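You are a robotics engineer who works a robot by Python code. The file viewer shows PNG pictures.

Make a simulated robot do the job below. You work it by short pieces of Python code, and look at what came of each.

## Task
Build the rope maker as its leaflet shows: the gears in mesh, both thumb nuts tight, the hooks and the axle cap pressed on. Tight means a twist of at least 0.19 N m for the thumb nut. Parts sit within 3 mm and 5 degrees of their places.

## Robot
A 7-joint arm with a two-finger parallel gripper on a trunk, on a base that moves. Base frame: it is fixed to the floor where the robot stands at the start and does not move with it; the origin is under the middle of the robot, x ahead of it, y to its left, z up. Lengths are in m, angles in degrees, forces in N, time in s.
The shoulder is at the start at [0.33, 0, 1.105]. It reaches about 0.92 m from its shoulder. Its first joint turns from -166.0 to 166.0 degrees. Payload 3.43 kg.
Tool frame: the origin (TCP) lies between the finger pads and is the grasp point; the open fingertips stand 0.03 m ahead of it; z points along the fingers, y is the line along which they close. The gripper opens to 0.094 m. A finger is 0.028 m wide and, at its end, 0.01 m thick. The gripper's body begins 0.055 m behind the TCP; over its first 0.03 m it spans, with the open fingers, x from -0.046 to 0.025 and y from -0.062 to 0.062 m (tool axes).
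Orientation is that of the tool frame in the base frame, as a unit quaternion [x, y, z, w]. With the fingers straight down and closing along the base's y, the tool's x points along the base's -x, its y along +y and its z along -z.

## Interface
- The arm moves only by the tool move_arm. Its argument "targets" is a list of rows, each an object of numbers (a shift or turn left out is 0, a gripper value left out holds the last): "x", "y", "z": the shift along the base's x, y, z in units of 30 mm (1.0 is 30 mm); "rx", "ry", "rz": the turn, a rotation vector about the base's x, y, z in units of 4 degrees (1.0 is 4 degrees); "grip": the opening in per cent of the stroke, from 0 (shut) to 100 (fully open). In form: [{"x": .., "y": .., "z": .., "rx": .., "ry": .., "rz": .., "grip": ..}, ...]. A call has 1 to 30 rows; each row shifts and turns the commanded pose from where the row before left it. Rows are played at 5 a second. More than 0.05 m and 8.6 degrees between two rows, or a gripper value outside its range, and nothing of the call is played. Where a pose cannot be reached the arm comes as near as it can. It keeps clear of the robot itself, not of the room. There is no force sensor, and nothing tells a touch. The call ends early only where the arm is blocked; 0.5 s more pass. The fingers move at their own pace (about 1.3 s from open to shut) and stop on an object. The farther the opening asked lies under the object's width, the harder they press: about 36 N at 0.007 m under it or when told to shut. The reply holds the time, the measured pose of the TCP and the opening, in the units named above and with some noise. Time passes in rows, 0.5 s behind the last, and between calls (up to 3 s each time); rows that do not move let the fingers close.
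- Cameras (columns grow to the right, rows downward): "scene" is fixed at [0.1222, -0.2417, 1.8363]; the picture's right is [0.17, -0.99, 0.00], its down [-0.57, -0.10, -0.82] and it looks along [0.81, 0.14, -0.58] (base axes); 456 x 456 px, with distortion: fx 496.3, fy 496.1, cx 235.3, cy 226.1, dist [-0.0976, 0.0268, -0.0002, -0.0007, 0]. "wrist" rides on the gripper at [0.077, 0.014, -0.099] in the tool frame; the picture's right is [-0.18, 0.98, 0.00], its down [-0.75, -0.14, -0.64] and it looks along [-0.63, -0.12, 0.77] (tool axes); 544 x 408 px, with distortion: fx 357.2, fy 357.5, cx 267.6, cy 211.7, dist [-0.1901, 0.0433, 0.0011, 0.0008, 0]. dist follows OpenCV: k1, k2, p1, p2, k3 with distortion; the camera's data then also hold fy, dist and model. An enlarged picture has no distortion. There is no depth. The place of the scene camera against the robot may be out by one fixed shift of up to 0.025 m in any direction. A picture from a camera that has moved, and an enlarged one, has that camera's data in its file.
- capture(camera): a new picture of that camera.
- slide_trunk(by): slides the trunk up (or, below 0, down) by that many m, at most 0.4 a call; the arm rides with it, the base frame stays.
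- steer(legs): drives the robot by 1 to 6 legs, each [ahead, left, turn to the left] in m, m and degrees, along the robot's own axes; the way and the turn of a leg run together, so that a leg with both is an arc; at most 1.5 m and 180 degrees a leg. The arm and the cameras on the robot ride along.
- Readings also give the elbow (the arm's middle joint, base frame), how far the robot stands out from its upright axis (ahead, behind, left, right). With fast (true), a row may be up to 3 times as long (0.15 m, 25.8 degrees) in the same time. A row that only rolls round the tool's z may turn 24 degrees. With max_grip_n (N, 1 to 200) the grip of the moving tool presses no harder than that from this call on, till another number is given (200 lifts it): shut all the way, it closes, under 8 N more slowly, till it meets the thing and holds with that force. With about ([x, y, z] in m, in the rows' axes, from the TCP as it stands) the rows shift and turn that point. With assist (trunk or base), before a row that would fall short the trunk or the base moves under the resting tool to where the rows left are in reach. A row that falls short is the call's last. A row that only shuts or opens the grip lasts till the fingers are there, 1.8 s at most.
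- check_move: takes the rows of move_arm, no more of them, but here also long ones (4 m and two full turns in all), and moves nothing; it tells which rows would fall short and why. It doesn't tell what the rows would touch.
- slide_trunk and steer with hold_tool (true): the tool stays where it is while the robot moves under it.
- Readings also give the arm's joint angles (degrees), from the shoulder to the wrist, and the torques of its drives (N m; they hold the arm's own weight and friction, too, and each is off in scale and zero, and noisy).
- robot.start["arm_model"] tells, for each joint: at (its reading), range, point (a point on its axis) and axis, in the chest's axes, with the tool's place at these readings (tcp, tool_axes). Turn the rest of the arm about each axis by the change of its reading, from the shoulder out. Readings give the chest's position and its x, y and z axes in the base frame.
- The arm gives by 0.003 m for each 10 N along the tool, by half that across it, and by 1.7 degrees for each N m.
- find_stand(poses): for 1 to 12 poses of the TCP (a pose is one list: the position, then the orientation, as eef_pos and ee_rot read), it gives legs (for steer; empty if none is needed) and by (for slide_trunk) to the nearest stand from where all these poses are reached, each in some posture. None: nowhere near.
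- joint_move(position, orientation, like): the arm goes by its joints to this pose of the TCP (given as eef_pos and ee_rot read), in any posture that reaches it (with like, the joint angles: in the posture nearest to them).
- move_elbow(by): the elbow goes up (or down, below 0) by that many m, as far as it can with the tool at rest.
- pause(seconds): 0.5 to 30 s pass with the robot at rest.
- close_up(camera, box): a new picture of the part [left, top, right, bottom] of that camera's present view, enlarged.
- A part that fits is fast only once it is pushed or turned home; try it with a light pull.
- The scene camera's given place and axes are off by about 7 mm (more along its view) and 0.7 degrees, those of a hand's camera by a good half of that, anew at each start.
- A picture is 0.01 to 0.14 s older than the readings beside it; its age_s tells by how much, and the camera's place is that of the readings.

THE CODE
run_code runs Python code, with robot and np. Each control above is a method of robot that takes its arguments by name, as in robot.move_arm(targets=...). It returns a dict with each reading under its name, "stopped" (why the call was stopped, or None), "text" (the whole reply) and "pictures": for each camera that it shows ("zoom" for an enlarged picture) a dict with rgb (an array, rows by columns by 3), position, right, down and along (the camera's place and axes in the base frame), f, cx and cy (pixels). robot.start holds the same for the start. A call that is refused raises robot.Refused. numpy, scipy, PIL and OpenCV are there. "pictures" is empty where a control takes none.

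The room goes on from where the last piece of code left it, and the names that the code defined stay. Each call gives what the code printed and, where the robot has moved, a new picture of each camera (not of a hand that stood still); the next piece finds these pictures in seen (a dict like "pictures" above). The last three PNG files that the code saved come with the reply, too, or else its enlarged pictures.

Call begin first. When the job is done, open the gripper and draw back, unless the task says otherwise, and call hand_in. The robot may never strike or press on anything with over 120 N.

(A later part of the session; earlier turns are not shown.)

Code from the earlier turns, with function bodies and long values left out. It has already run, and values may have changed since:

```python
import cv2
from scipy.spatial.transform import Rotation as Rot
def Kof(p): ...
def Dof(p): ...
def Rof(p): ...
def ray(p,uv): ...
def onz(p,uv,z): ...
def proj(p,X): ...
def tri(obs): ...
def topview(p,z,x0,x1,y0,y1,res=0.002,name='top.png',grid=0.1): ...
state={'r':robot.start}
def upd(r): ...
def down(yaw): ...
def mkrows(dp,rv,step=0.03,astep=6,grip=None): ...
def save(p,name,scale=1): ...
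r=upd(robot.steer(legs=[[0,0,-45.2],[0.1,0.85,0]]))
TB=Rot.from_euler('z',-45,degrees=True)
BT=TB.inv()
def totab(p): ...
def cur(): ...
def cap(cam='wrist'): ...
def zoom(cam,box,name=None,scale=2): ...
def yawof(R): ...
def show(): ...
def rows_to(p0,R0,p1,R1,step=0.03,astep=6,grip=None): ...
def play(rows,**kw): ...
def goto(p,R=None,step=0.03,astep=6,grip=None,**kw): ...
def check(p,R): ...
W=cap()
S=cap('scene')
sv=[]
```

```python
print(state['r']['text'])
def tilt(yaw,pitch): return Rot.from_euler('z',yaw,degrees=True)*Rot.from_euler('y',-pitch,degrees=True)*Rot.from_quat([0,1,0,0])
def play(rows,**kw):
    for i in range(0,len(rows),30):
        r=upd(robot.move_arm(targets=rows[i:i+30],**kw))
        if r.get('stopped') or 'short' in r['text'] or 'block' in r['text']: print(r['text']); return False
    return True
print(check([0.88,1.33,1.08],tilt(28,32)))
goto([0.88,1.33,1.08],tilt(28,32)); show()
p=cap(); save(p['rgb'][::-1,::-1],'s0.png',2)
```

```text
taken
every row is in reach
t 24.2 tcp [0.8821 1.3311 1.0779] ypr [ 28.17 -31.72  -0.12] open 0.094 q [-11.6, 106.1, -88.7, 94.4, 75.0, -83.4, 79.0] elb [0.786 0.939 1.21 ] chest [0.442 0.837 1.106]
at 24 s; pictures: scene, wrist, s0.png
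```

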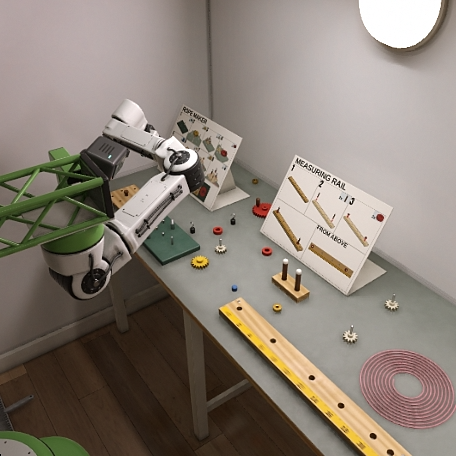

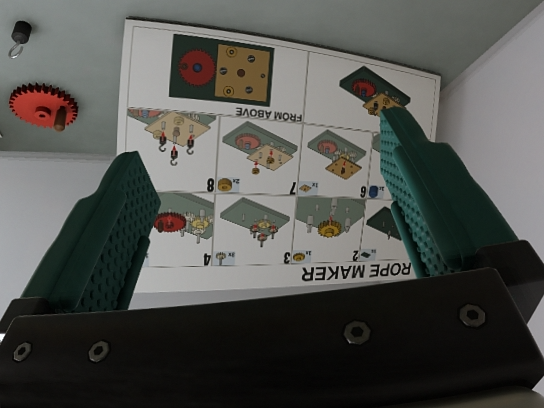

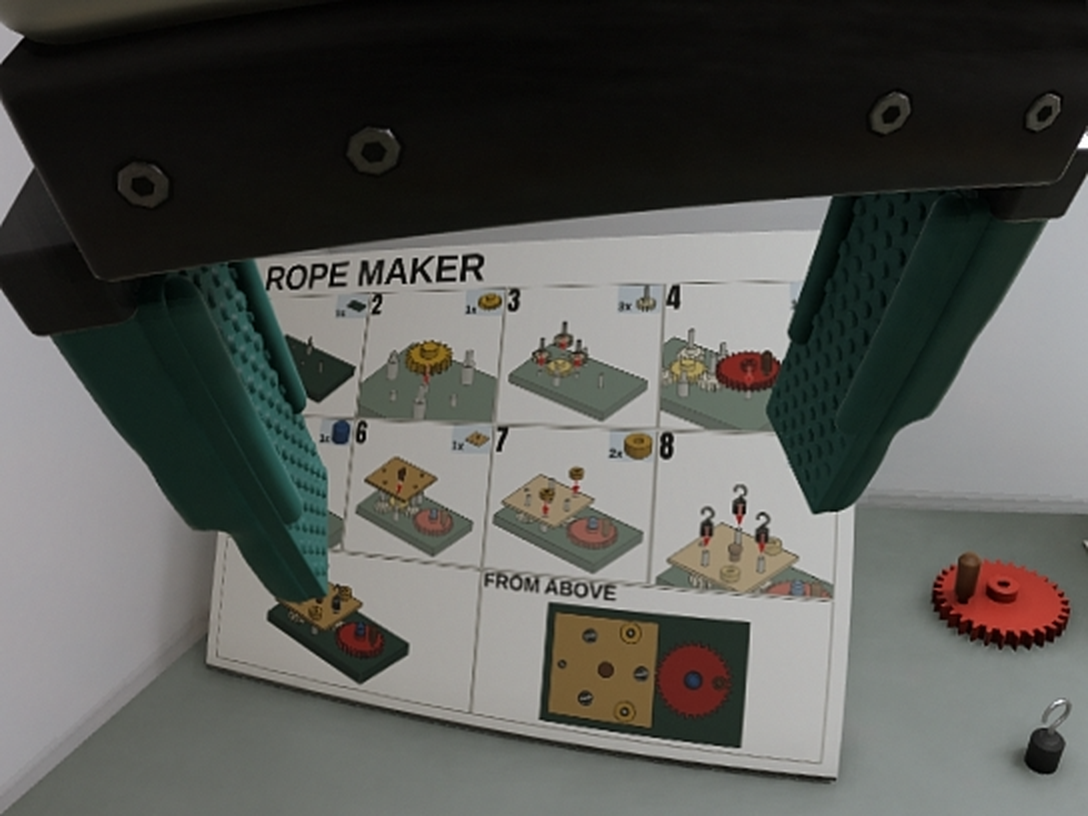

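```python
def zf(box,name=None,scale=2):
    p=zoom('wrist',box)
    if name: save(p['rgb'][::-1,::-1],name,scale)
    return p
a=zf([150,25,290,130],'a.png'); print(a['rgb'].shape)
zf([140,105,300,225],'b.png'); zf([215,150,385,277],'c.png');
```

```text
(410, 544, 3)
at 24 s; pictures: a.png, b.png, c.png
```

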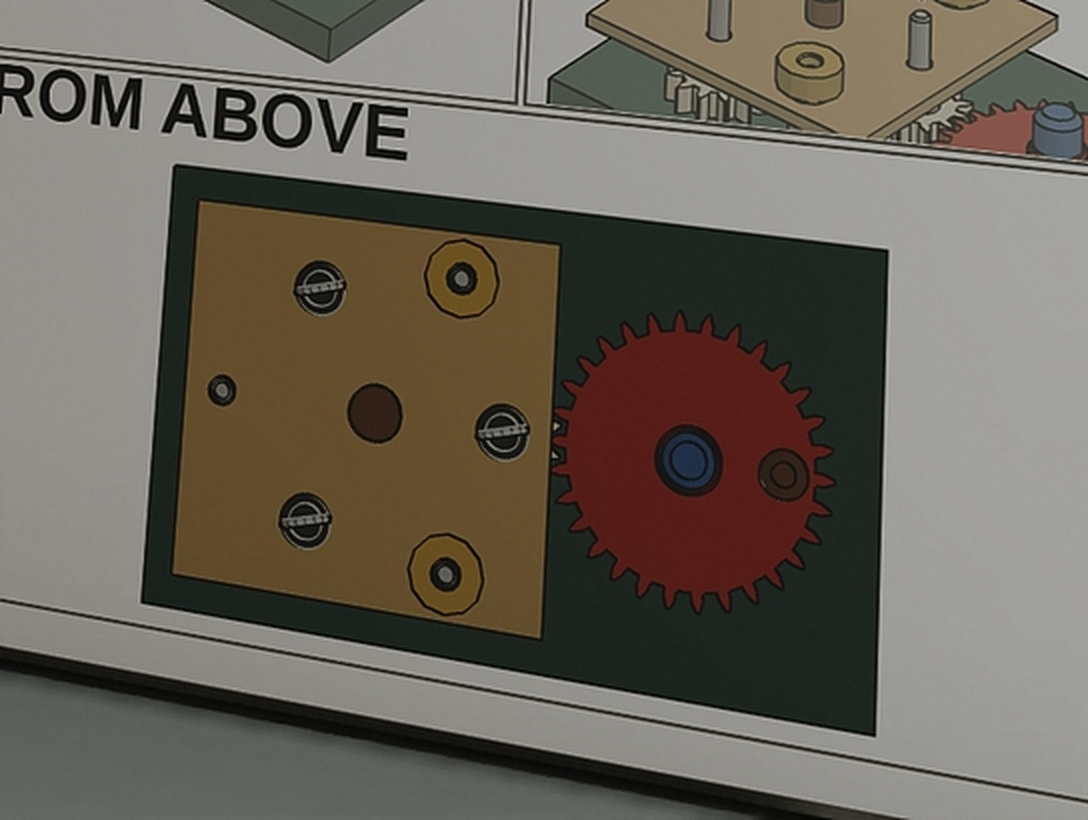

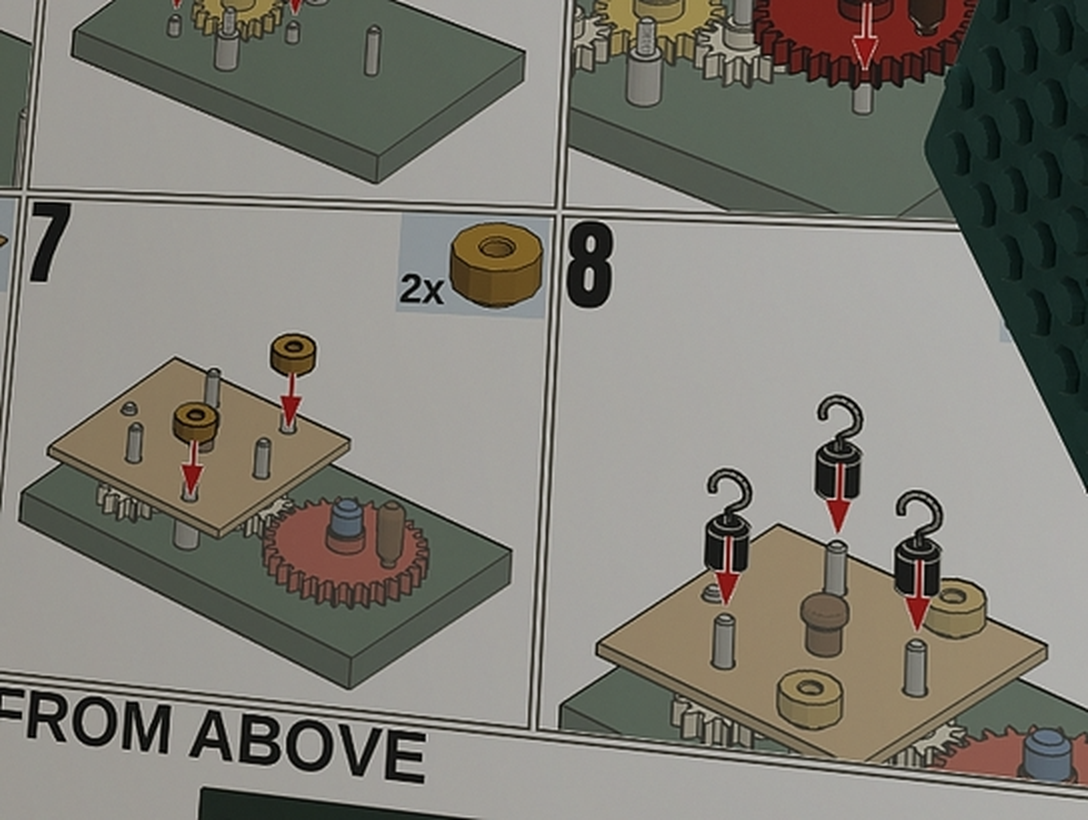

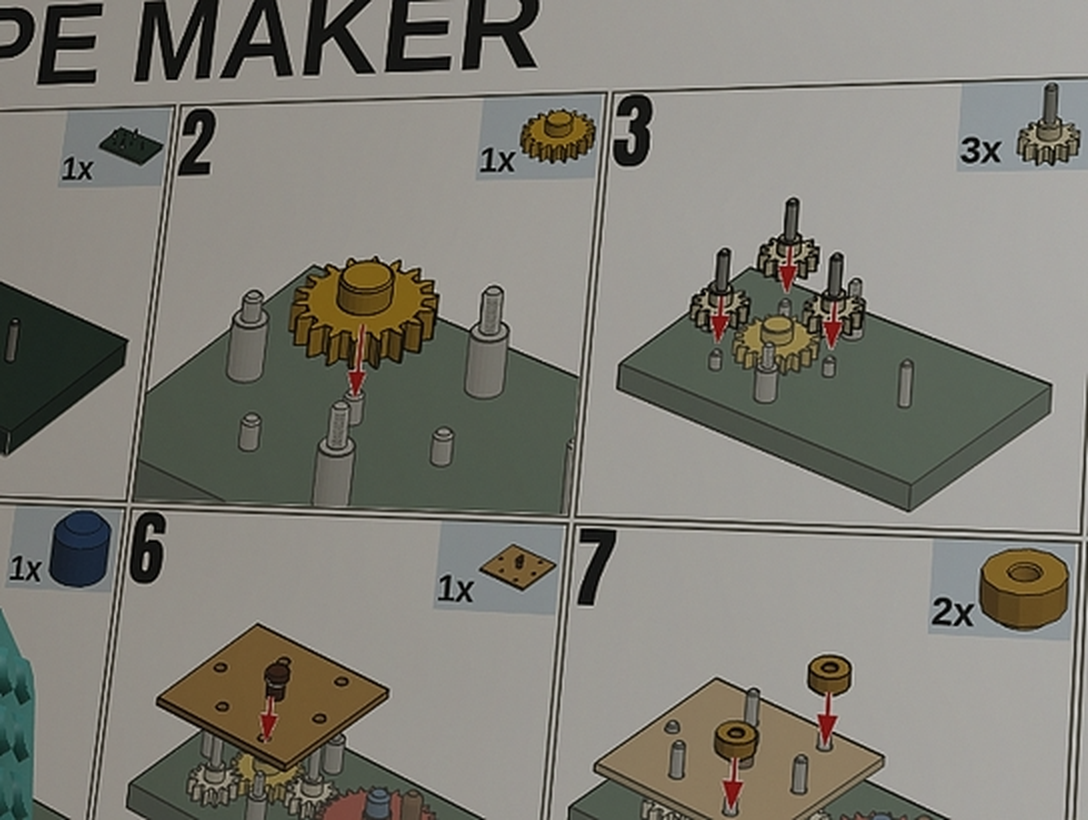

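```python
import time
goto([0.88,1.27,1.0],down(10)); show()
goto([0.88,1.27,0.90],down(10)); show()
t=time.time()
ps=[cap() for i in range(5)]
print(time.time()-t)
for p in ps: print(p['position'],p['along'],p['right'],p['age_s'])
t=time.time()
z=zoom('wrist',[200,50,336,152],'a.png'); print(time.time()-t,{a:b for a,b in z.items() if a!='rgb'})
for i in range(4):
    r=upd(robot.pause(seconds=0.5)); show(); print(cap()['position'])
save(cap()['rgb'][::-1,::-1],'b.png',2)
```

```text
t 26.0 tcp [0.8781 1.268  1.0016] ypr [10.09 -0.33  0.1 ] open 0.094 q [-10.8, 98.8, -85.1, 82.9, 97.9, -95.8, 83.3] elb [0.795 0.936 1.167] chest [0.442 0.837 1.107]
t 27.9 tcp [0.8806 1.2715 0.9002] ypr [ 9.83 -0.03 -0.47] open 0.094 q [-11.0, 90.7, -91.8, 83.7, 90.8, -88.7, 83.9] elb [0.8   0.936 1.115] chest [0.442 0.835 1.111]
4.849745035171509
[0.8019 1.2729 1.0004] [ 0.6418 -0.0146 -0.7667] [ 0.0141  0.9999 -0.0074] 0.037
[0.8019 1.2729 1.0004] [ 0.6418 -0.0146 -0.7667] [ 0.0141  0.9999 -0.0074] 0.037
[0.8019 1.2729 1.0004] [ 0.6418 -0.0146 -0.7667] [ 0.0141  0.9999 -0.0074] 0.037
[0.8019 1.2729 1.0004] [ 0.6418 -0.0146 -0.7667] [ 0.0141  0.9999 -0.0074] 0.037
[0.8019 1.2729 1.0004] [ 0.6418 -0.0146 -0.7667] [ 0.0141  0.9999 -0.0074] 0.037
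1.1549746990203857 {'position': array([0.8019, 1.2729, 1.0004]), 'right': array([ 0.0141,  0.9999, -0.0074]), 'down': array([ 0.7666, -0.0059,  0.642 ]), 'along': array([ 0.6418, -0.0146, -0.7667]), 'f': 1330.2, 'cx': 270.5, 'cy': 633.0, 'age_s': 0.037, 'tcp': array([0.8806, 1.2715, 0.9002]), 'R': Rotation.from_matrix(array([[-0.9853, -0.1708,  0.0019],
                            [-0.1708,  0.9853, -0.008 ],
                            [-0.0005, -0.0082, -1.    ]])), 'q': [-11.0, 90.7, -91.8, 83.7, 90.8, -88.7, 83.9], 'open': 0.094}
t 28.4 tcp [0.8808 1.2715 0.9005] ypr [ 9.83 -0.03 -0.47] open 0.094 q [-11.0, 90.7, -91.8, 83.7, 90.8, -88.7, 83.9] elb [0.8   0.936 1.115] chest [0.442 0.835 1.111]
[0.802  1.2729 1.0006]
t 28.9 tcp [0.8808 1.2715 0.9004] ypr [ 9.83 -0.03 -0.47] open 0.094 q [-11.0, 90.7, -91.8, 83.7, 90.8, -88.7, 83.9] elb [0.8   0.936 1.115] chest [0.442 0.835 1.111]
[0.802  1.2729 1.0005]
t 29.4 tcp [0.8808 1.2715 0.9004] ypr [ 9.83 -0.03 -0.47] open 0.094 q [-11.0, 90.7, -91.8, 83.7, 90.8, -88.7, 83.9] elb [0.8   0.936 1.115] chest [0.442 0.835 1.111]
[0.802  1.2729 1.0005]
t 29.9 tcp [0.8808 1.2715 0.9004] ypr [ 9.83 -0.03 -0.47] open 0.094 q [-11.0, 90.7, -91.8, 83.7, 90.8, -88.7, 83.9] elb [0.8   0.936 1.115] chest [0.442 0.835 1.111]
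[0.802  1.2729 1.0005]
at 30 s; pictures: scene, wrist, a.png, b.png
```

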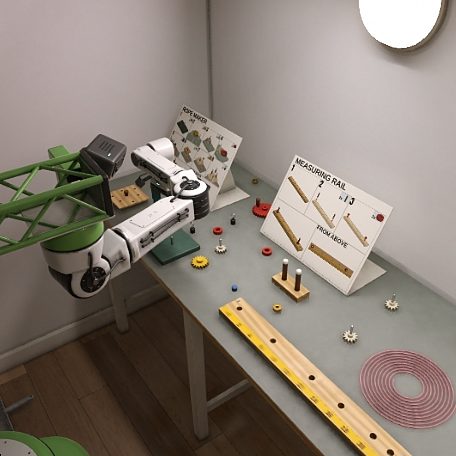

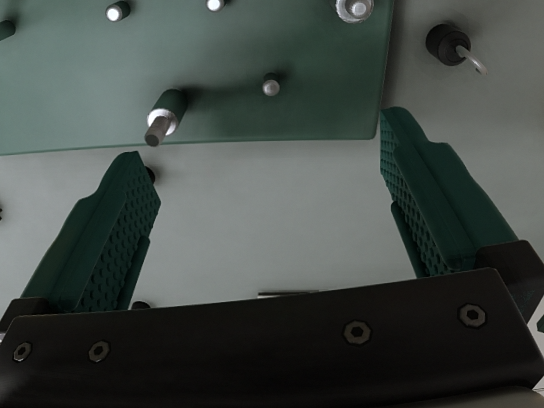

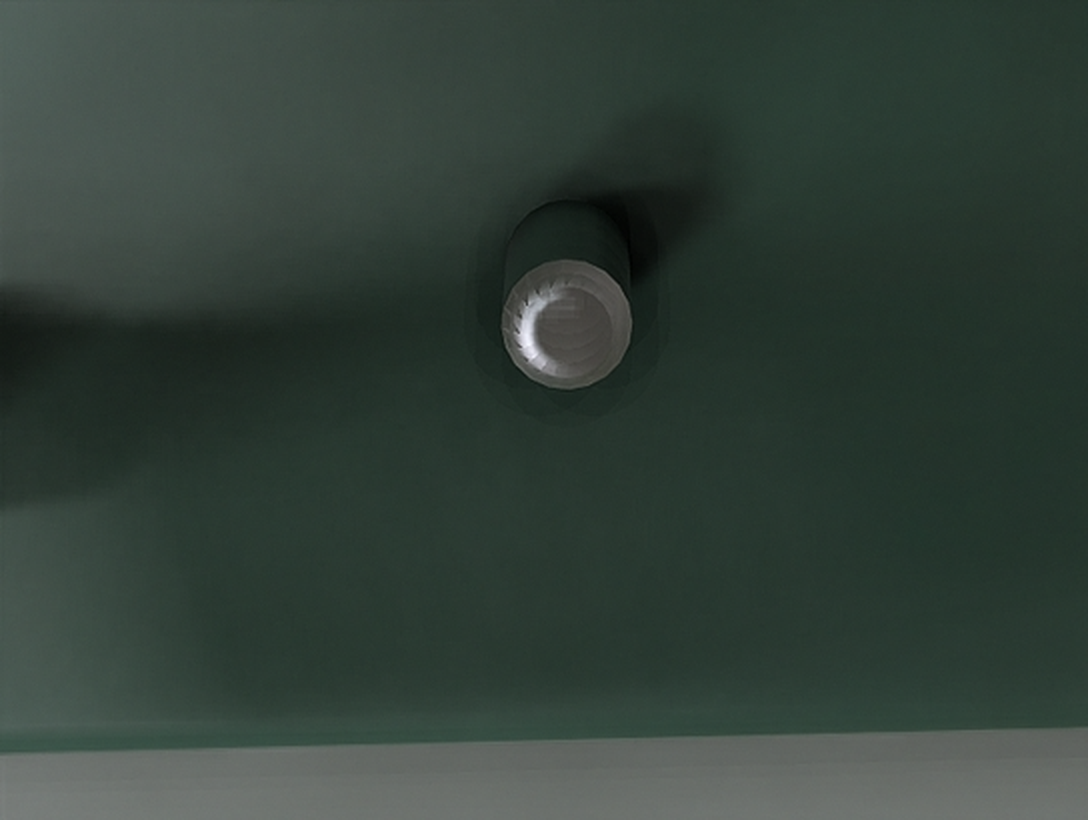

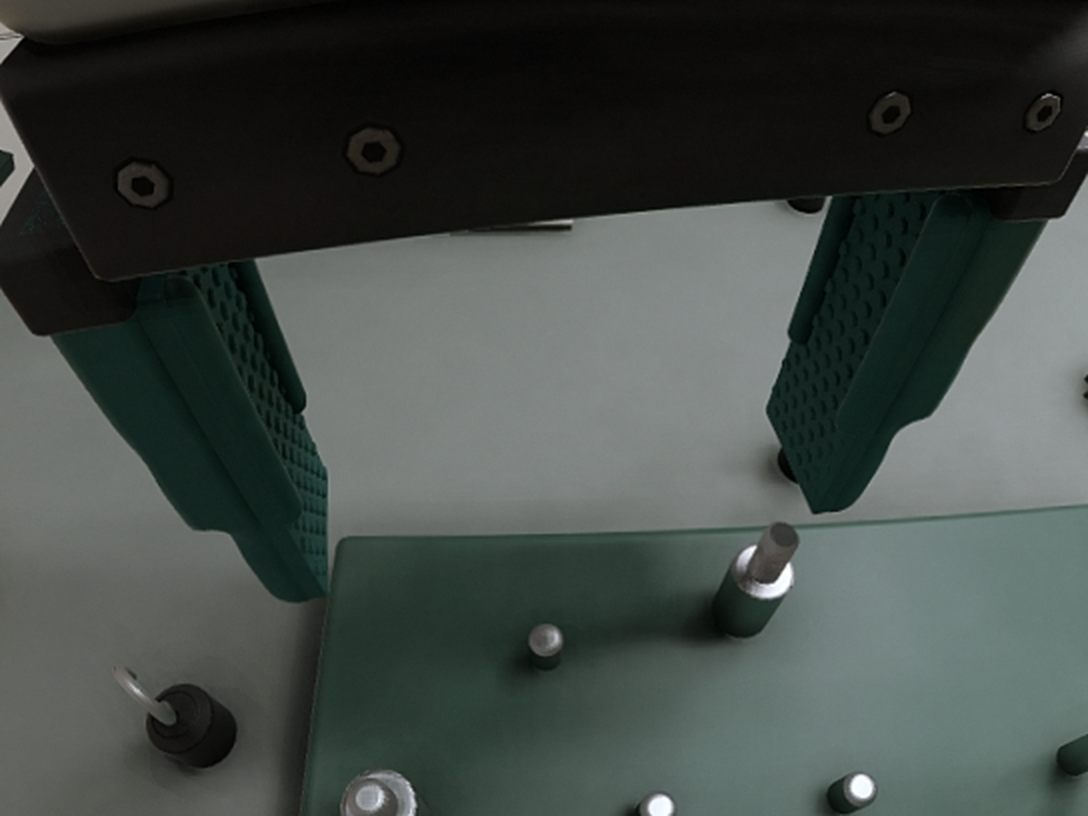

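```python
def uf(xy,p,scale=2):
    h,w=p['rgb'].shape[:2]
    return np.array([w-1-((xy[0]+0.5)/scale-0.5),h-1-((xy[1]+0.5)/scale-0.5)])
obs=dict(pa=[(93,657),(474,571),(764,560)],sun=[(118,714),(526,631),(813,623)],pb=[(188,706),(609,614),(889,619)],pc=[(77,782),(496,710),(785,694)],
 axle=[(278,681),(728,573),(1007,598)],st1=[(145,614),(560,513),(861,517)],st2=[(131,779),(603,691),(903,689)],pil=[(15,712),(416,633),(722,610)],
 c1=[(33,622),(374,544),(660,519)],c2=[(386,575),(766,474),(1027,511)],sunhub=[(491,614),(881,508),None],pin1=[(440,468),None,(1076,417)],cap=[(731,545),(1054,443),None],
 ring=[None,(645,368),None],hole=[None,(128,670),(411,604)])
P={}
for k,v in obs.items():
    o=[(sv[i],uf(x,sv[i])) for i,x in enumerate(v) if x is not None]
    if len(o)>1:
        X,e=tri(o); P[k]=X; print(k,X,np.round(e,4))
```

```text
pa [0.8616 1.2728 0.8359] [0.0006 0.0007 0.0003]
sun [0.8228 1.2502 0.8359] [0.0003 0.0005 0.0005]
pb [0.824  1.2051 0.8355] [0.0003 0.0003 0.0005]
pc [0.7837 1.2717 0.8366] [0.0004 0.0007 0.0006]
axle [0.825  1.1421 0.8573] [0.0001 0.0001 0.0001]
st1 [0.8722 1.2229 0.8667] [0.0003 0.0003 0.0001]
st2 [0.7754 1.2212 0.8664] [0.0003 0.0007 0.0005]
pil [0.8218 1.3053 0.8581] [0.0006 0.0003 0.0003]
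c1 [0.8944 1.3295 0.8254] [0.0005 0.0004 0.0006]
c2 [0.8994 1.0825 0.8238] [0.0004 0.0011 0.0008]
sunhub [0.8609 1.018  0.8227] [0.0006 0.0006]
pin1 [0.9546 1.0373 0.8555] [0.0005 0.0005]
cap [0.8835 0.8497 0.814 ] [0.0001 0.0001]
hole [0.8313 1.4697 0.8332] [0. 0.]
at 30 s; pictures: none, as the robot has not moved
```

```python
p,R=cur()
goto(p+[0,0,0.06]); show()
goto([0.82,1.22,0.96],down(10)); show()
c=cap(); save(c['rgb'][::-1,::-1],'b.png',2)
def zat(X,half=45,name=None,scale=2,ref=None):
    ref=ref or cap()
    u,v=proj(ref,X); h=half*0.75
    u=min(max(u,half),544-half); v=min(max(v,h),408-h)
    return zf([u-half,v-h,u+half,v+h],name,scale)
ims=[zat(P[k],ref=c)['rgb'][::-1,::-1] for k in ['pa','sun','axle','st1','st2','pil']]
ims=[cv2.resize(i,(544,408)) for i in ims]
save(np.vstack([np.hstack(ims[:3]),np.hstack(ims[3:])]),'a.png')
```

```text
t 30.9 tcp [0.8795 1.2708 0.9617] ypr [ 9.83 -0.03 -0.47] open 0.094 q [-11.2, 94.7, -87.0, 83.2, 94.2, -93.9, 83.8] elb [0.801 0.938 1.144] chest [0.442 0.835 1.111]
t 32.0 tcp [0.8226 1.2188 0.9588] ypr [10.2  0.   0. ] open 0.094 q [-1.4, 93.8, -85.1, 104.7, 94.9, -93.7, 95.2] elb [0.813 0.873 1.139] chest [0.442 0.836 1.111]
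at 32 s; pictures: scene, wrist, b.png, a.png
```

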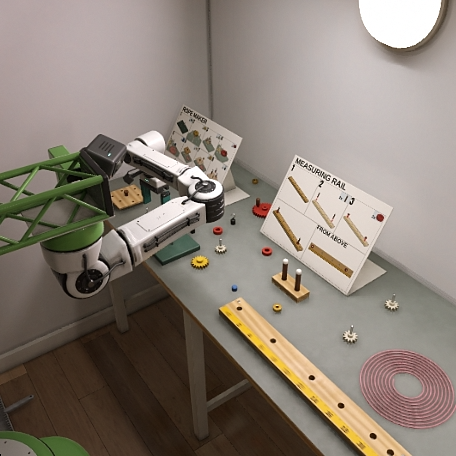

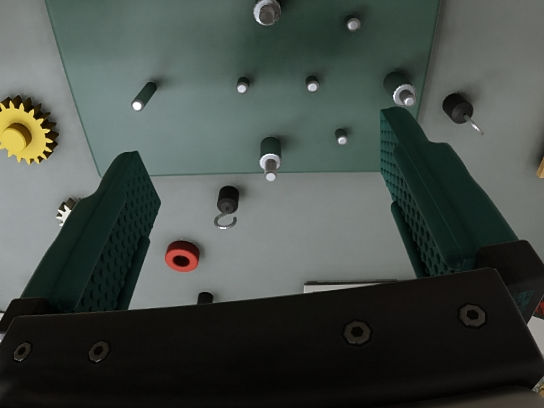

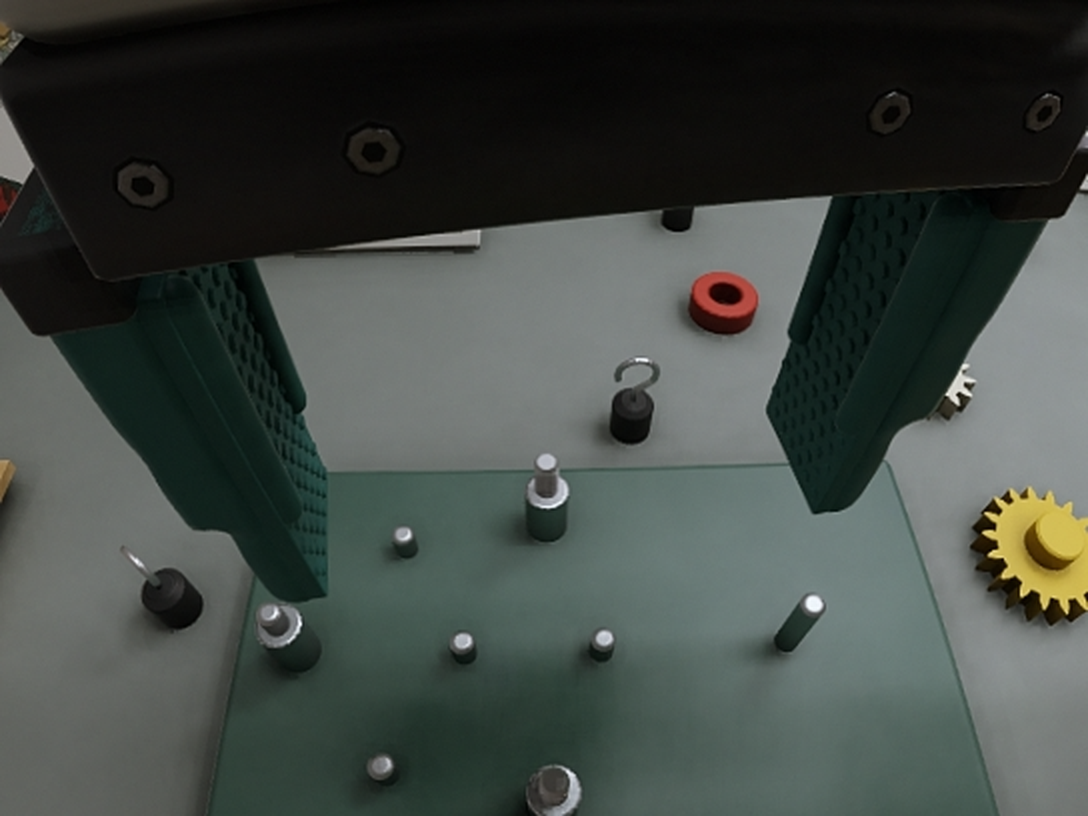

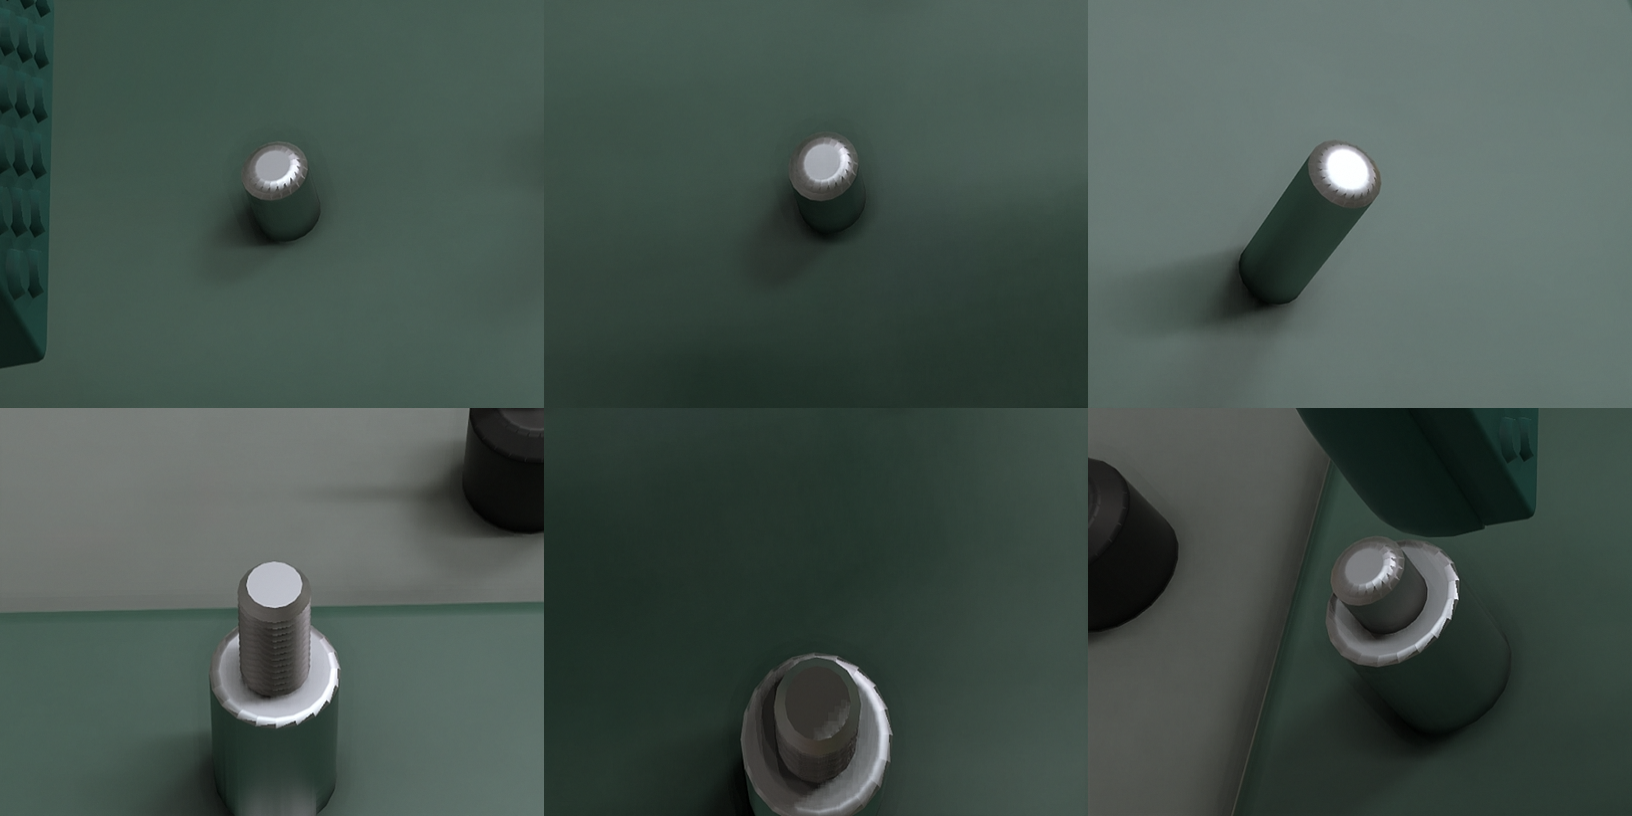

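```python
def rel(dp=(0,0,0),rv=(0,0,0),n=1,grip=None,**kw):
    dp=TB.apply(np.array(dp,float))/n; rv=TB.apply(np.array(rv,float))/n
    row=dict(x=dp[0]/.03,y=dp[1]/.03,z=dp[2]/.03,rx=rv[0]/4,ry=rv[1]/4,rz=rv[2]/4); row={k:float(v) for k,v in row.items()}
    if grip is not None: row['grip']=float(grip)
    return play([dict(row) for _ in range(n)],**kw)
p0,R0=cur()
def dshow():
    p,R=cur(); print(((p-p0)*1000).round(2),yawof(R).round(2),state['r']['joint angles'],state['r']['joint torques'],state['r']['chest position'][2])
for i in range(8): rel((0.0004,0,0)); dshow()
for i in range(8): rel((-0.0004,0,0)); dshow()
for i in range(6): rel((0,0.0004,0)); dshow()
for i in range(6): rel((0,-0.0004,0)); dshow()
for i in range(6): rel((0,0,0.001)); dshow()
for i in range(6): rel((0,0,-0.001)); dshow()
```

```text
[ 0.21 -0.07  0.1 ] [10.31  0.14  0.08] [-1.5, 93.8, -85.1, 104.6, 95.0, -93.7, 95.1] [-0.36, 17.63, 8.91, -0.54, -0.86, 0.04, -0.04] 1.1112
[0.14 0.   0.  ] [10.31  0.11 -0.03] [-1.5, 93.8, -85.1, 104.5, 95.0, -93.8, 95.1] [-0.03, 18.04, 8.44, -0.96, -0.9, -0.01, 0.03] 1.1112
[-0.42  0.71  1.  ] [10.31  0.11 -0.03] [-1.4, 93.8, -85.0, 104.4, 95.1, -93.8, 94.9] [0.45, 18.52, 8.56, -0.45, -0.88, -0.05, -0.02] 1.1112
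[-0.35  0.78  1.1 ] [10.31  0.11 -0.03] [-1.4, 93.8, -85.0, 104.4, 95.1, -93.8, 94.9] [0.43, 18.76, 8.34, -0.33, -0.97, 0.07, 0.01] 1.1112
[-0.35  0.78  1.1 ] [10.31  0.11 -0.03] [-1.4, 93.8, -85.0, 104.4, 95.1, -93.8, 94.9] [-0.1, 18.51, 8.7, -0.27, -0.94, 0.04, 0.01] 1.1112
[1.63 0.07 0.2 ] [10.31  0.11 -0.03] [-1.4, 93.8, -85.0, 104.3, 95.0, -93.8, 94.8] [0.68, 17.96, 8.3, -0.97, -0.98, 0.06, 0.0] 1.1112
[1.91 0.07 0.6 ] [10.31  0.11 -0.03] [-1.4, 93.8, -85.0, 104.2, 95.1, -93.9, 94.7] [0.06, 18.26, 8.52, -1.12, -0.85, 0.02, -0.03] 1.1112
[1.98 0.14 0.6 ] [10.31  0.11 -0.03] [-1.4, 93.8, -85.0, 104.2, 95.0, -93.9, 94.7] [0.17, 17.58, 8.01, -0.97, -1.03, 0.13, -0.02] 1.1112
[2.05 0.21 0.3 ] [10.31  0.11 -0.03] [-1.4, 93.8, -85.0, 104.2, 95.0, -93.8, 94.7] [0.11, 18.32, 8.45, -0.7, -0.99, 0.04, 0.0] 1.1112
[2.05 0.21 0.3 ] [10.31  0.11 -0.03] [-1.4, 93.8, -85.0, 104.2, 95.0, -93.8, 94.7] [0.25, 18.17, 8.66, -0.45, -0.96, 0.08, 0.04] 1.1112
[ 0.71  0.14 -0.4 ] [10.31  0.11 -0.03] [-1.5, 93.8, -85.0, 104.2, 95.1, -93.9, 94.8] [-0.2, 18.71, 8.86, -0.9, -0.91, -0.04, 0.05] 1.1112
[ 0.78  0.21 -0.3 ] [10.31  0.11 -0.03] [-1.5, 93.8, -85.0, 104.2, 95.1, -93.9, 94.8] [0.01, 18.46, 8.5, -0.36, -0.94, 0.03, 0.01] 1.1112
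[0.64 0.35 1.3 ] [10.31  0.11 -0.03] [-1.5, 93.8, -85.0, 104.4, 95.0, -93.9, 95.0] [0.45, 17.86, 8.51, -0.37, -1.03, 0.13, 0.05] 1.1112
[0.71 0.28 1.2 ] [10.31  0.11 -0.03] [-1.5, 93.8, -85.0, 104.4, 95.0, -93.9, 95.0] [0.1, 18.25, 8.11, -0.58, -0.94, 0.07, -0.01] 1.1112
[0.64 0.35 1.2 ] [10.31  0.11 -0.03] [-1.5, 93.8, -85.0, 104.4, 95.0, -93.9, 95.0] [0.28, 18.31, 8.26, -0.77, -0.91, 0.06, -0.02] 1.1112
[-1.2  -0.35 -1.  ] [10.31  0.11 -0.03] [-1.4, 93.8, -85.0, 104.7, 95.0, -93.8, 95.2] [0.84, 17.92, 8.1, -0.71, -1.06, 0.14, 0.06] 1.1112
[-1.13 -0.42 -1.1 ] [10.31  0.11 -0.03] [-1.4, 93.8, -85.0, 104.7, 95.0, -93.8, 95.2] [0.44, 18.07, 8.55, -0.49, -0.96, 0.07, -0.04] 1.1112
[-1.06 -0.35 -1.1 ] [10.31  0.11 -0.03] [-1.4, 93.8, -85.0, 104.7, 95.0, -93.8, 95.2] [0.33, 18.42, 8.36, -0.59, -0.97, 0.07, -0.02] 1.1112
[-2.55  2.12  0.6 ] [10.31  0.11 -0.03] [-1.7, 93.8, -84.9, 104.4, 95.1, -93.9, 95.2] [0.08, 19.06, 8.74, -0.79, -0.89, 0.03, -0.02] 1.1112
[-2.47  2.05  0.7 ] [10.31  0.11 -0.03] [-1.7, 93.8, -84.9, 104.4, 95.1, -93.9, 95.2] [0.41, 18.54, 8.3, -0.07, -0.92, 0.06, 0.02] 1.1112
[-2.4   1.98  0.7 ] [10.31  0.11 -0.03] [-1.7, 93.8, -84.9, 104.4, 95.0, -93.9, 95.2] [0.21, 18.41, 8.61, -0.47, -0.91, 0.06, 0.0] 1.1112
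[0.   4.38 0.5 ] [10.31  0.11 -0.03] [-1.9, 93.8, -85.0, 104.2, 95.0, -93.9, 95.1] [0.12, 17.99, 8.32, -0.9, -1.01, 0.03, 0.06] 1.1112
[-0.71  3.54 -1.4 ] [10.31  0.11 -0.03] [-1.8, 93.7, -84.9, 104.3, 95.0, -93.9, 95.2] [0.07, 18.68, 8.38, -0.78, -0.84, -0.02, 0.02] 1.1112
[-0.71  3.54 -1.3 ] [10.31  0.11 -0.03] [-1.8, 93.7, -84.9, 104.3, 95.0, -93.9, 95.2] [0.15, 18.82, 8.51, -0.48, -0.98, 0.0, 0.03] 1.1112
[-0.92  2.19  0.4 ] [10.31  0.11 -0.03] [-1.7, 93.7, -84.9, 104.5, 95.0, -93.9, 95.3] [0.67, 17.98, 8.2, -0.26, -1.01, 0.19, 0.06] 1.1112
[-1.2   1.48  0.5 ] [10.31  0.11 -0.03] [-1.4, 93.7, -84.9, 104.6, 95.0, -94.0, 95.2] [0.76, 18.51, 8.77, -0.17, -0.87, 0.02, -0.07] 1.1112
[-1.2   1.63  0.5 ] [10.31  0.11 -0.03] [-1.5, 93.7, -84.9, 104.6, 95.0, -94.0, 95.2] [-0.08, 17.96, 8.18, -0.81, -0.98, 0.1, -0.03] 1.1112
[-0.99  1.7   0.2 ] [10.31  0.11 -0.03] [-1.5, 93.7, -84.9, 104.6, 95.0, -94.0, 95.1] [0.06, 17.67, 8.07, -0.8, -0.86, 0.03, 0.05] 1.1112
[-0.85  1.7   0.7 ] [10.31  0.11 -0.03] [-1.5, 93.7, -84.9, 104.5, 95.0, -94.0, 95.1] [0.21, 18.64, 8.67, -0.86, -0.84, 0.01, -0.03] 1.1112
[0.07 0.92 1.4 ] [10.31  0.11 -0.03] [-1.4, 93.8, -84.8, 104.6, 95.1, -94.1, 95.1] [-0.1, 18.73, 8.64, -0.71, -0.82, 0.0, 0.0] 1.1112
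[-1.7   0.85  3.9 ] [10.31  0.11 -0.03] [-1.4, 93.9, -84.6, 104.7, 95.3, -94.2, 95.2] [0.72, 18.61, 8.64, -0.78, -0.98, 0.01, -0.02] 1.1112
[-1.7   1.41  4.4 ] [10.31  0.11 -0.03] [-1.4, 93.9, -84.5, 104.6, 95.3, -94.3, 95.1] [0.33, 18.36, 8.53, -0.83, -0.87, 0.03, -0.01] 1.1112
[-0.85  0.71  3.2 ] [10.31  0.11 -0.03] [-1.4, 94.0, -84.5, 104.5, 95.4, -94.3, 95.1] [0.21, 18.15, 8.63, -0.73, -0.93, -0.01, 0.01] 1.1112
[0.78 0.64 5.9 ] [10.31  0.11 -0.03] [-1.5, 94.1, -84.4, 104.4, 95.5, -94.4, 95.0] [-0.03, 18.78, 8.71, -1.04, -0.82, -0.02, -0.06] 1.1112
[0.78 0.64 6.  ] [10.31  0.11 -0.03] [-1.5, 94.1, -84.3, 104.4, 95.5, -94.4, 95.0] [0.16, 18.57, 8.13, -0.47, -0.99, 0.06, 0.05] 1.1112
[-0.85  1.84  5.4 ] [10.31  0.11 -0.03] [-1.6, 94.0, -84.5, 104.4, 95.3, -94.3, 95.1] [0.3, 18.04, 8.41, -0.48, -1.01, 0.18, 0.05] 1.1112
[-0.99  0.42  3.1 ] [10.31  0.11 -0.03] [-1.4, 93.8, -84.5, 104.6, 95.2, -94.3, 95.2] [0.18, 18.11, 8.61, -0.85, -0.95, 0.01, -0.04] 1.1112
[-0.57  0.57  2.8 ] [10.31  0.11 -0.03] [-1.5, 93.8, -84.6, 104.6, 95.2, -94.3, 95.1] [0.36, 17.97, 8.02, -0.68, -0.98, 0.01, 0.03] 1.1112
[-0.92  0.78  0.7 ] [10.31  0.11 -0.03] [-1.5, 93.7, -84.7, 104.5, 95.0, -94.2, 95.1] [0.08, 17.96, 8.23, -0.67, -1.07, 0.14, -0.02] 1.1112
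[-1.7  1.7 -1.3] [10.31  0.11 -0.03] [-1.4, 93.5, -84.8, 104.8, 94.9, -94.1, 95.2] [0.86, 18.02, 8.76, -0.62, -0.98, -0.06, -0.06] 1.1112
at 48 s; pictures: scene, wrist
```

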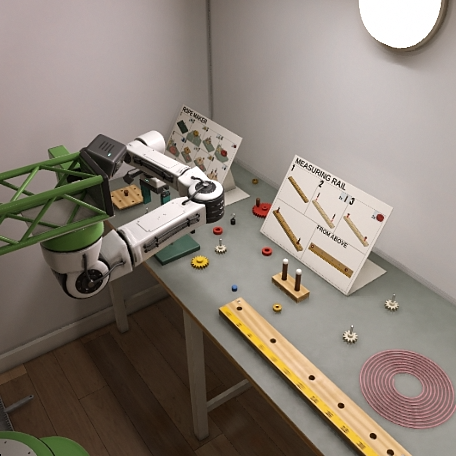

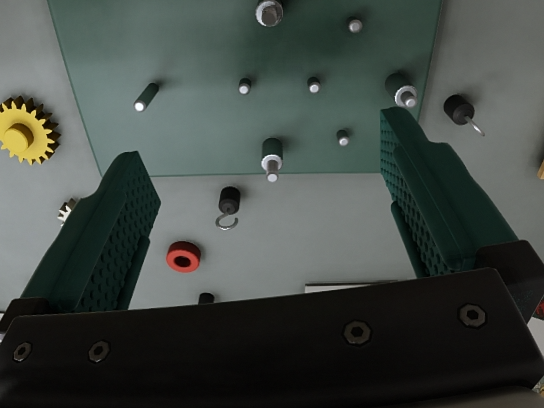

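```python
def blob(p,uv,thr=-0.06):
    im=cv2.GaussianBlur(p['rgb'].astype(np.float32),(0,0),1.2)
    f=(im[...,0]-im[...,1])/(im[...,0]+im[...,1]+1)
    m=(f>thr).astype(np.uint8)
    m=cv2.morphologyEx(m,cv2.MORPH_OPEN,np.ones((5,5),np.uint8))
    cs,_=cv2.findContours(m,cv2.RETR_EXTERNAL,cv2.CHAIN_APPROX_NONE)
    best=None
    for c in cs:
        if len(c)<40: continue
        e=cv2.fitEllipse(c); d=np.hypot(e[0][0]-uv[0],e[0][1]-uv[1])
        if best is None or d<best[0]: best=(d,e,c)
    return best[1],best[2]
c=cap(); u,v=proj(c,P['sun']); box=[u-45,v-34,u+45,v+34]
z0=zoom('wrist',box); e0,_=blob(z0,proj(z0,P['sun'])); X0=onz(z0,e0[0],0.835)
p0,R0=cur()
def tr(tag):
    z=zoom('wrist',box); e,_=blob(z,e0[0]); X=onz(z0,e[0],0.835)
    print(tag,'img',(-(X-X0)[:2]*1000).round(2),'read',((cur()[0]-p0)*1000).round(2))
for i in range(6): rel((0.0004,0,0)); tr('+x')
for i in range(6): rel((-0.0004,0,0)); tr('-x')
for i in range(6): rel((0,0.0004,0)); tr('+y')
for i in range(6): rel((0,-0.0004,0)); tr('-y')
for i in range(3): rel((0,0,0)); tr('0')
```

```text
+x img [ 0.33 -0.14] read [ 0.21 -0.07  0.1 ]
+x img [1.1  0.48] read [ 2.26 -0.57  0.3 ]
+x img [1.07 0.31] read [ 2.33 -0.64  0.2 ]
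+x img [ 2.39 -0.12] read [ 3.04 -1.77  1.4 ]
+x img [ 2.36 -0.13] read [ 2.97 -1.7   1.4 ]
+x img [ 2.32 -0.11] read [ 2.97 -1.7   1.3 ]
-x img [ 2.31 -0.11] read [ 2.97 -1.7   1.3 ]
-x img [ 2.32 -0.11] read [ 2.97 -1.7   1.4 ]
-x img [ 2.34 -0.11] read [ 2.97 -1.7   1.4 ]
-x img [ 2.35 -0.11] read [ 2.97 -1.7   1.4 ]
-x img [ 0.96 -0.29] read [ 1.06 -1.34  1.1 ]
-x img [0.55 0.43] read [ 0.92 -0.35  1.6 ]
+y img [0.63 0.43] read [ 0.99 -0.28  1.7 ]
+y img [0.65 0.42] read [ 0.99 -0.28  1.7 ]
+y img [-0.1   1.03] read [-0.42  0.57  1.  ]
+y img [0.33 1.25] read [-0.14  0.71  1.5 ]
+y img [0.41 1.31] read [0.07 0.78 1.2 ]
+y img [0.2  2.34] read [1.48 0.92 1.6 ]
-y img [0.12 2.39] read [1.48 0.92 1.6 ]
-y img [0.13 2.36] read [1.48 0.92 1.5 ]
-y img [0.97 1.  ] read [0.85 0.71 1.6 ]
-y img [0.85 1.06] read [0.71 0.85 1.7 ]
-y img [0.34 0.27] read [-0.07 -1.48  1.2 ]
-y img [0.4  0.27] read [ 0.21 -1.48  0.8 ]
0 img [0.38 0.26] read [ 0.21 -1.48  0.8 ]
0 img [0.41 0.28] read [ 0.14 -1.41  0.8 ]
0 img [0.41 0.28] read [ 0.21 -1.48  0.9 ]
at 59 s; pictures: scene, wrist, 159_zoom.png, 161_zoom.png, 163_zoom.png
```

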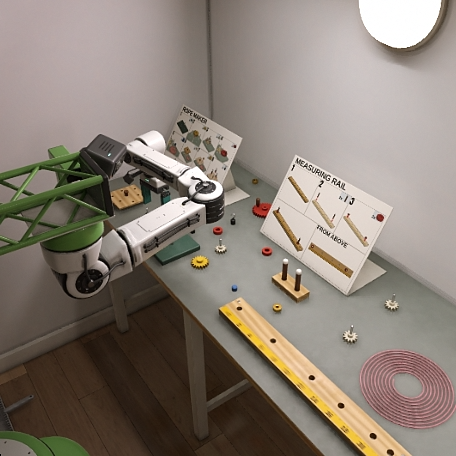

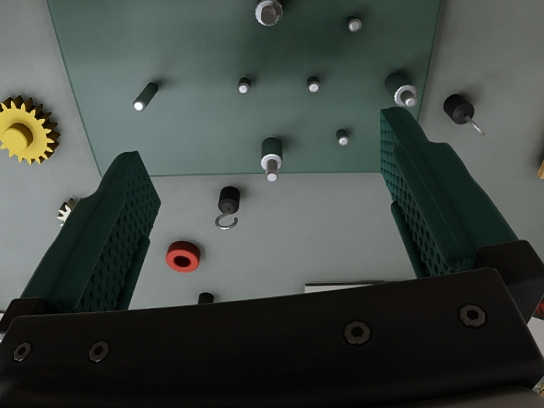

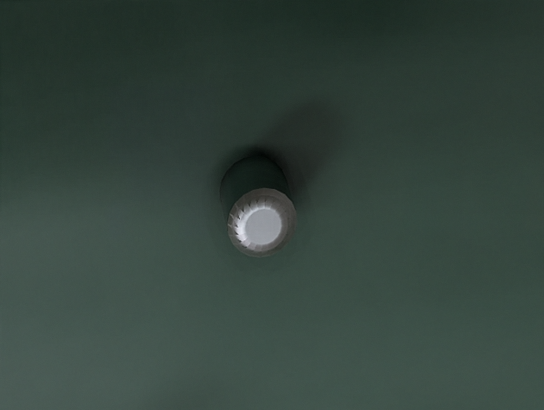

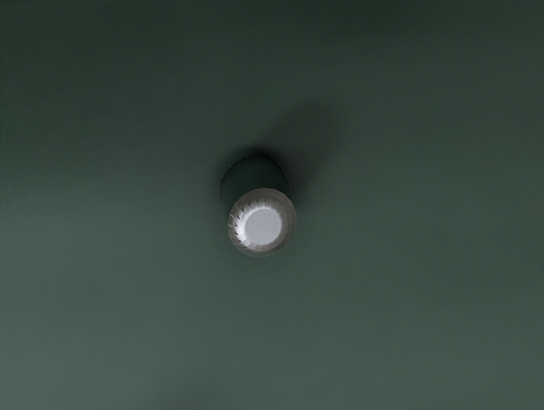

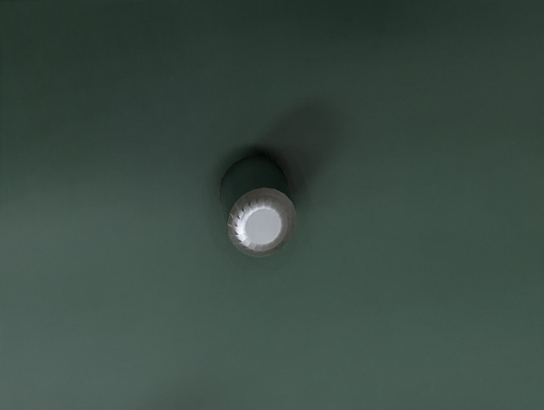

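```python
CMD={'p':cur()[0].copy(),'R':down(10.2)}
def go(p=None,R=None,step=0.03,astep=6,grip=None,hold=0,**kw):
    p=CMD['p'] if p is None else np.array(p,float); R=CMD['R'] if R is None else R
    rows=rows_to(CMD['p'],CMD['R'],p,R,step,astep,grip)+[{'x':0.0}]*hold
    ok=play(rows,**kw)
    if ok: CMD['p']=p.copy(); CMD['R']=R
    else:
        CMD['p'],CMD['R']=cur(); print('CMD reset')
    pm,Rm=cur()
    e=np.linalg.norm(pm-p); a=np.degrees((Rm*R.inv()).magnitude())
    if e>0.004 or a>1.2: print('off by',((pm-p)*1000).round(1),round(a,2))
    return ok
def tilt(yaw,pitch=0,roll=0): return Rot.from_euler('ZYX',[yaw,-pitch,roll],degrees=True)*Rot.from_quat([0,1,0,0])
cal=[]
PIN=['pa','sun','pb','pc','axle']
def visible(uv):
    u,v=uv
    if not(20<u<524 and 15<v<265): return False
    if v>135 and u<172: return False
    if v>92 and u>368: return False
    return True
def calview():
    c=cap(); d={'c':c,'cmd':(CMD['p'].copy(),CMD['R']),'z':{}}
    for k in PIN:
        uv=proj(c,P[k])
        if visible(uv):
            d['z'][k]=zat(P[k],ref=c)
    cal.append(d); print(len(cal),list(d['z']),((cur()[0]-CMD['p'])*1000).round(1),np.degrees((cur()[1]*CMD['R'].inv()).as_rotvec()).round(2),state['r']['joint angles'])
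C0=np.array([0.823,1.225])
t=time.time()
for yaw,pi,ro,z,d in [(10,0,0,0.98,0.04),(-20,0,0,0.94,0.03),(-50,0,0,0.97,0.04),(-40,-15,0,0.96,0.03),(0,-20,0,0.95,0.02),(10,15,0,0.95,0.06),(30,0,12,0.96,0.03),(50,0,-12,0.96,0.03),(70,0,0,0.93,0.02),(100,0,0,0.97,0.04)]:
    xy=C0-d*np.array([np.cos(np.radians(yaw)),np.sin(np.radians(yaw))])
    if not go([xy[0],xy[1],z],tilt(yaw,pi,ro),hold=2): break
    calview()
print(time.time()-t)
save(np.zeros((4,4,3),np.uint8),'a.png')
```

```text
1 ['pa', 'sun', 'pb', 'pc'] [ 0.  -0.1  2.2] [-0.05  0.1   0.31] [-1.6, 95.0, -81.9, 110.3, 97.6, -95.8, 101.4]
2 ['pa', 'sun', 'pb', 'pc'] [0.4 1.2 0.3] [ 0.11  0.02 -0.09] [-3.9, 91.9, -86.1, 106.5, 93.0, -93.1, 129.6]
3 ['pa', 'sun', 'pb', 'pc', 'axle'] [-0.2  0.3 -0.1] [ 0.11 -0.    0.06] [-7.1, 94.0, -83.6, 102.1, 95.2, -95.3, 158.6]
4 ['pa', 'sun', 'pb', 'pc', 'axle'] [-0.4  0.7  1.2] [ 0.56 -0.34 -0.1 ] [-0.7, 86.9, -78.1, 103.4, 98.3, -89.8, 143.7]
5 ['pa', 'sun', 'pb', 'pc'] [ 0.5 -0.1  1.4] [ 0.27  0.32 -0.21] [-4.0, 86.0, -75.5, 93.6, 107.4, -101.4, 100.6]
6 ['pa', 'sun', 'pb', 'pc'] [-0.2 -0.8  1.5] [ 0.44  0.02 -0.17] [-1.3, 93.6, -85.1, 123.1, 81.7, -97.6, 112.6]
7 ['pa', 'sun', 'pb', 'pc', 'axle'] [-0.4  0.4 -0.4] [0.33 0.19 0.09] [4.5, 87.0, -76.1, 112.4, 95.3, -91.9, 77.1]
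8 ['pa', 'sun', 'pb', 'axle'] [1.2 2.1 0.9] [ 0.15  0.4  -0.18] [-3.0, 99.7, -88.0, 110.5, 94.5, -98.9, 62.3]
9 ['pa', 'sun', 'pb', 'pc'] [-1.3  1.1  1. ] [ 0.03  0.25 -0.18] [0.8, 91.9, -86.4, 108.2, 93.1, -92.7, 36.7]
10 ['pa', 'sun', 'pb', 'pc'] [ 1.1 -0.6  0.1] [-0.08  0.51  0.03] [3.5, 93.8, -81.7, 107.9, 96.6, -96.7, 4.2]
63.1444935798645
at 75 s; pictures: scene, wrist
```

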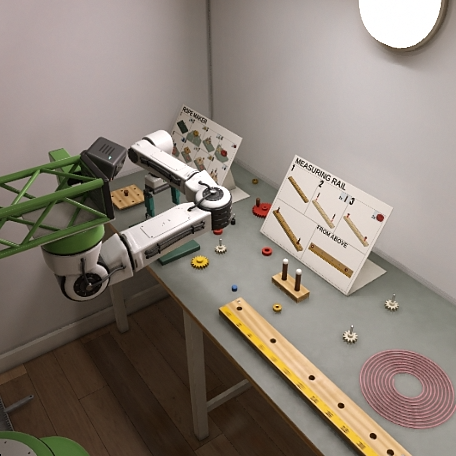

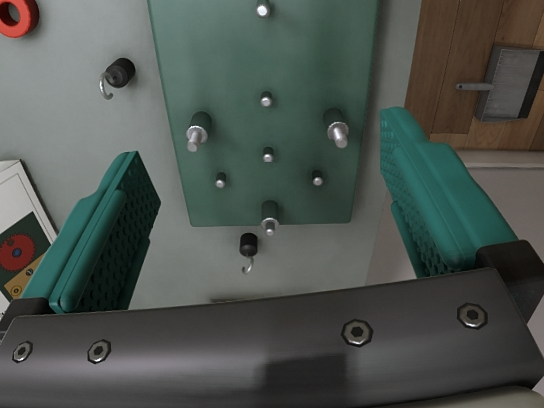

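```python
for yaw,pi,ro,z,d in [(130,0,0,0.94,0.02),(160,0,0,0.97,0.03),(190,0,0,0.93,0.01),(220,0,0,0.96,0.03),(180,-15,0,0.95,0.02),(140,10,8,0.95,0.04),(90,-18,0,0.94,0.01),(45,0,0,0.92,0.0),(10,0,0,0.92,0.01)]:
    xy=C0-d*np.array([np.cos(np.radians(yaw)),np.sin(np.radians(yaw))])
    if not go([xy[0],xy[1],z],tilt(yaw,pi,ro),hold=2): break
    calview()
tiles=[]
for d in cal:
    d['e']={}
    for k,z in d['z'].items():
        uv=proj(z,P[k]); im=z['rgb'].copy()
        try:
            e,cn=blob(z,uv); d['e'][k]=(e,cn); cv2.ellipse(im,e,(255,0,0),1)
        except Exception as ex: pass
        cv2.circle(im,tuple(int(a) for a in uv),2,(255,255,0),-1)
        tiles.append(cv2.getRectSubPix(im,(130,130),(float(uv[0]),float(uv[1]))))
def sheet(tiles,n,name):
    tiles=list(tiles)
    while len(tiles)%n: tiles.append(np.zeros_like(tiles[0]))
    save(np.vstack([np.hstack(tiles[i:i+n]) for i in range(0,len(tiles),n)]),name)
sheet(tiles,10,'a.png')
```

```text
11 ['pa', 'sun', 'pb', 'pc'] [1.1 0.5 1. ] [-0.33  0.36 -0.11] [-0.3, 90.4, -84.0, 103.6, 92.3, -95.9, -26.8]
12 ['pa', 'sun', 'pb', 'pc', 'axle'] [ 0.9 -0.2  0.8] [-0.5   0.12 -0.09] [-1.6, 91.4, -81.5, 99.6, 92.9, -98.6, -59.2]
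13 ['pa', 'sun', 'pb', 'pc'] [-1.1  0.9  0.7] [-0.3  -0.41  0.09] [-3.0, 87.3, -83.9, 102.1, 88.3, -96.9, -86.3]
14 ['pa', 'sun', 'pb', 'pc'] [0.7 0.4 0.3] [-0.42 -0.23 -0.27] [-6.3, 89.3, -81.0, 95.7, 90.0, -99.4, -118.9]
15 ['pa', 'sun', 'pb', 'pc'] [0.6 0.3 0.5] [-0.2  -0.03 -0.35] [-2.7, 86.8, -85.9, 108.7, 74.1, -100.1, -71.3]
16 ['sun', 'pb', 'pc', 'axle'] [-0.2  0.7  0.7] [-0.2   0.33 -0.05] [-0.8, 84.3, -77.6, 93.3, 98.3, -101.9, -45.8]
17 ['pa', 'sun', 'pb', 'pc', 'axle'] [-0.1  0.1 -0.3] [-0.03  0.3  -0.43] [-10.6, 89.3, -86.9, 93.7, 94.3, -110.5, 14.6]
18 ['pa', 'sun', 'pb', 'axle'] [-0.1 -0.2  1.2] [0.41 0.24 0.  ] [-2.4, 82.5, -83.2, 104.2, 84.6, -97.9, 59.9]
19 ['pa', 'sun', 'pb', 'pc'] [0.4 1.  0.6] [ 0.46  0.11 -0.17] [-2.3, 80.6, -82.2, 106.3, 83.1, -99.5, 96.5]
at 92 s; pictures: scene, wrist, a.png
```

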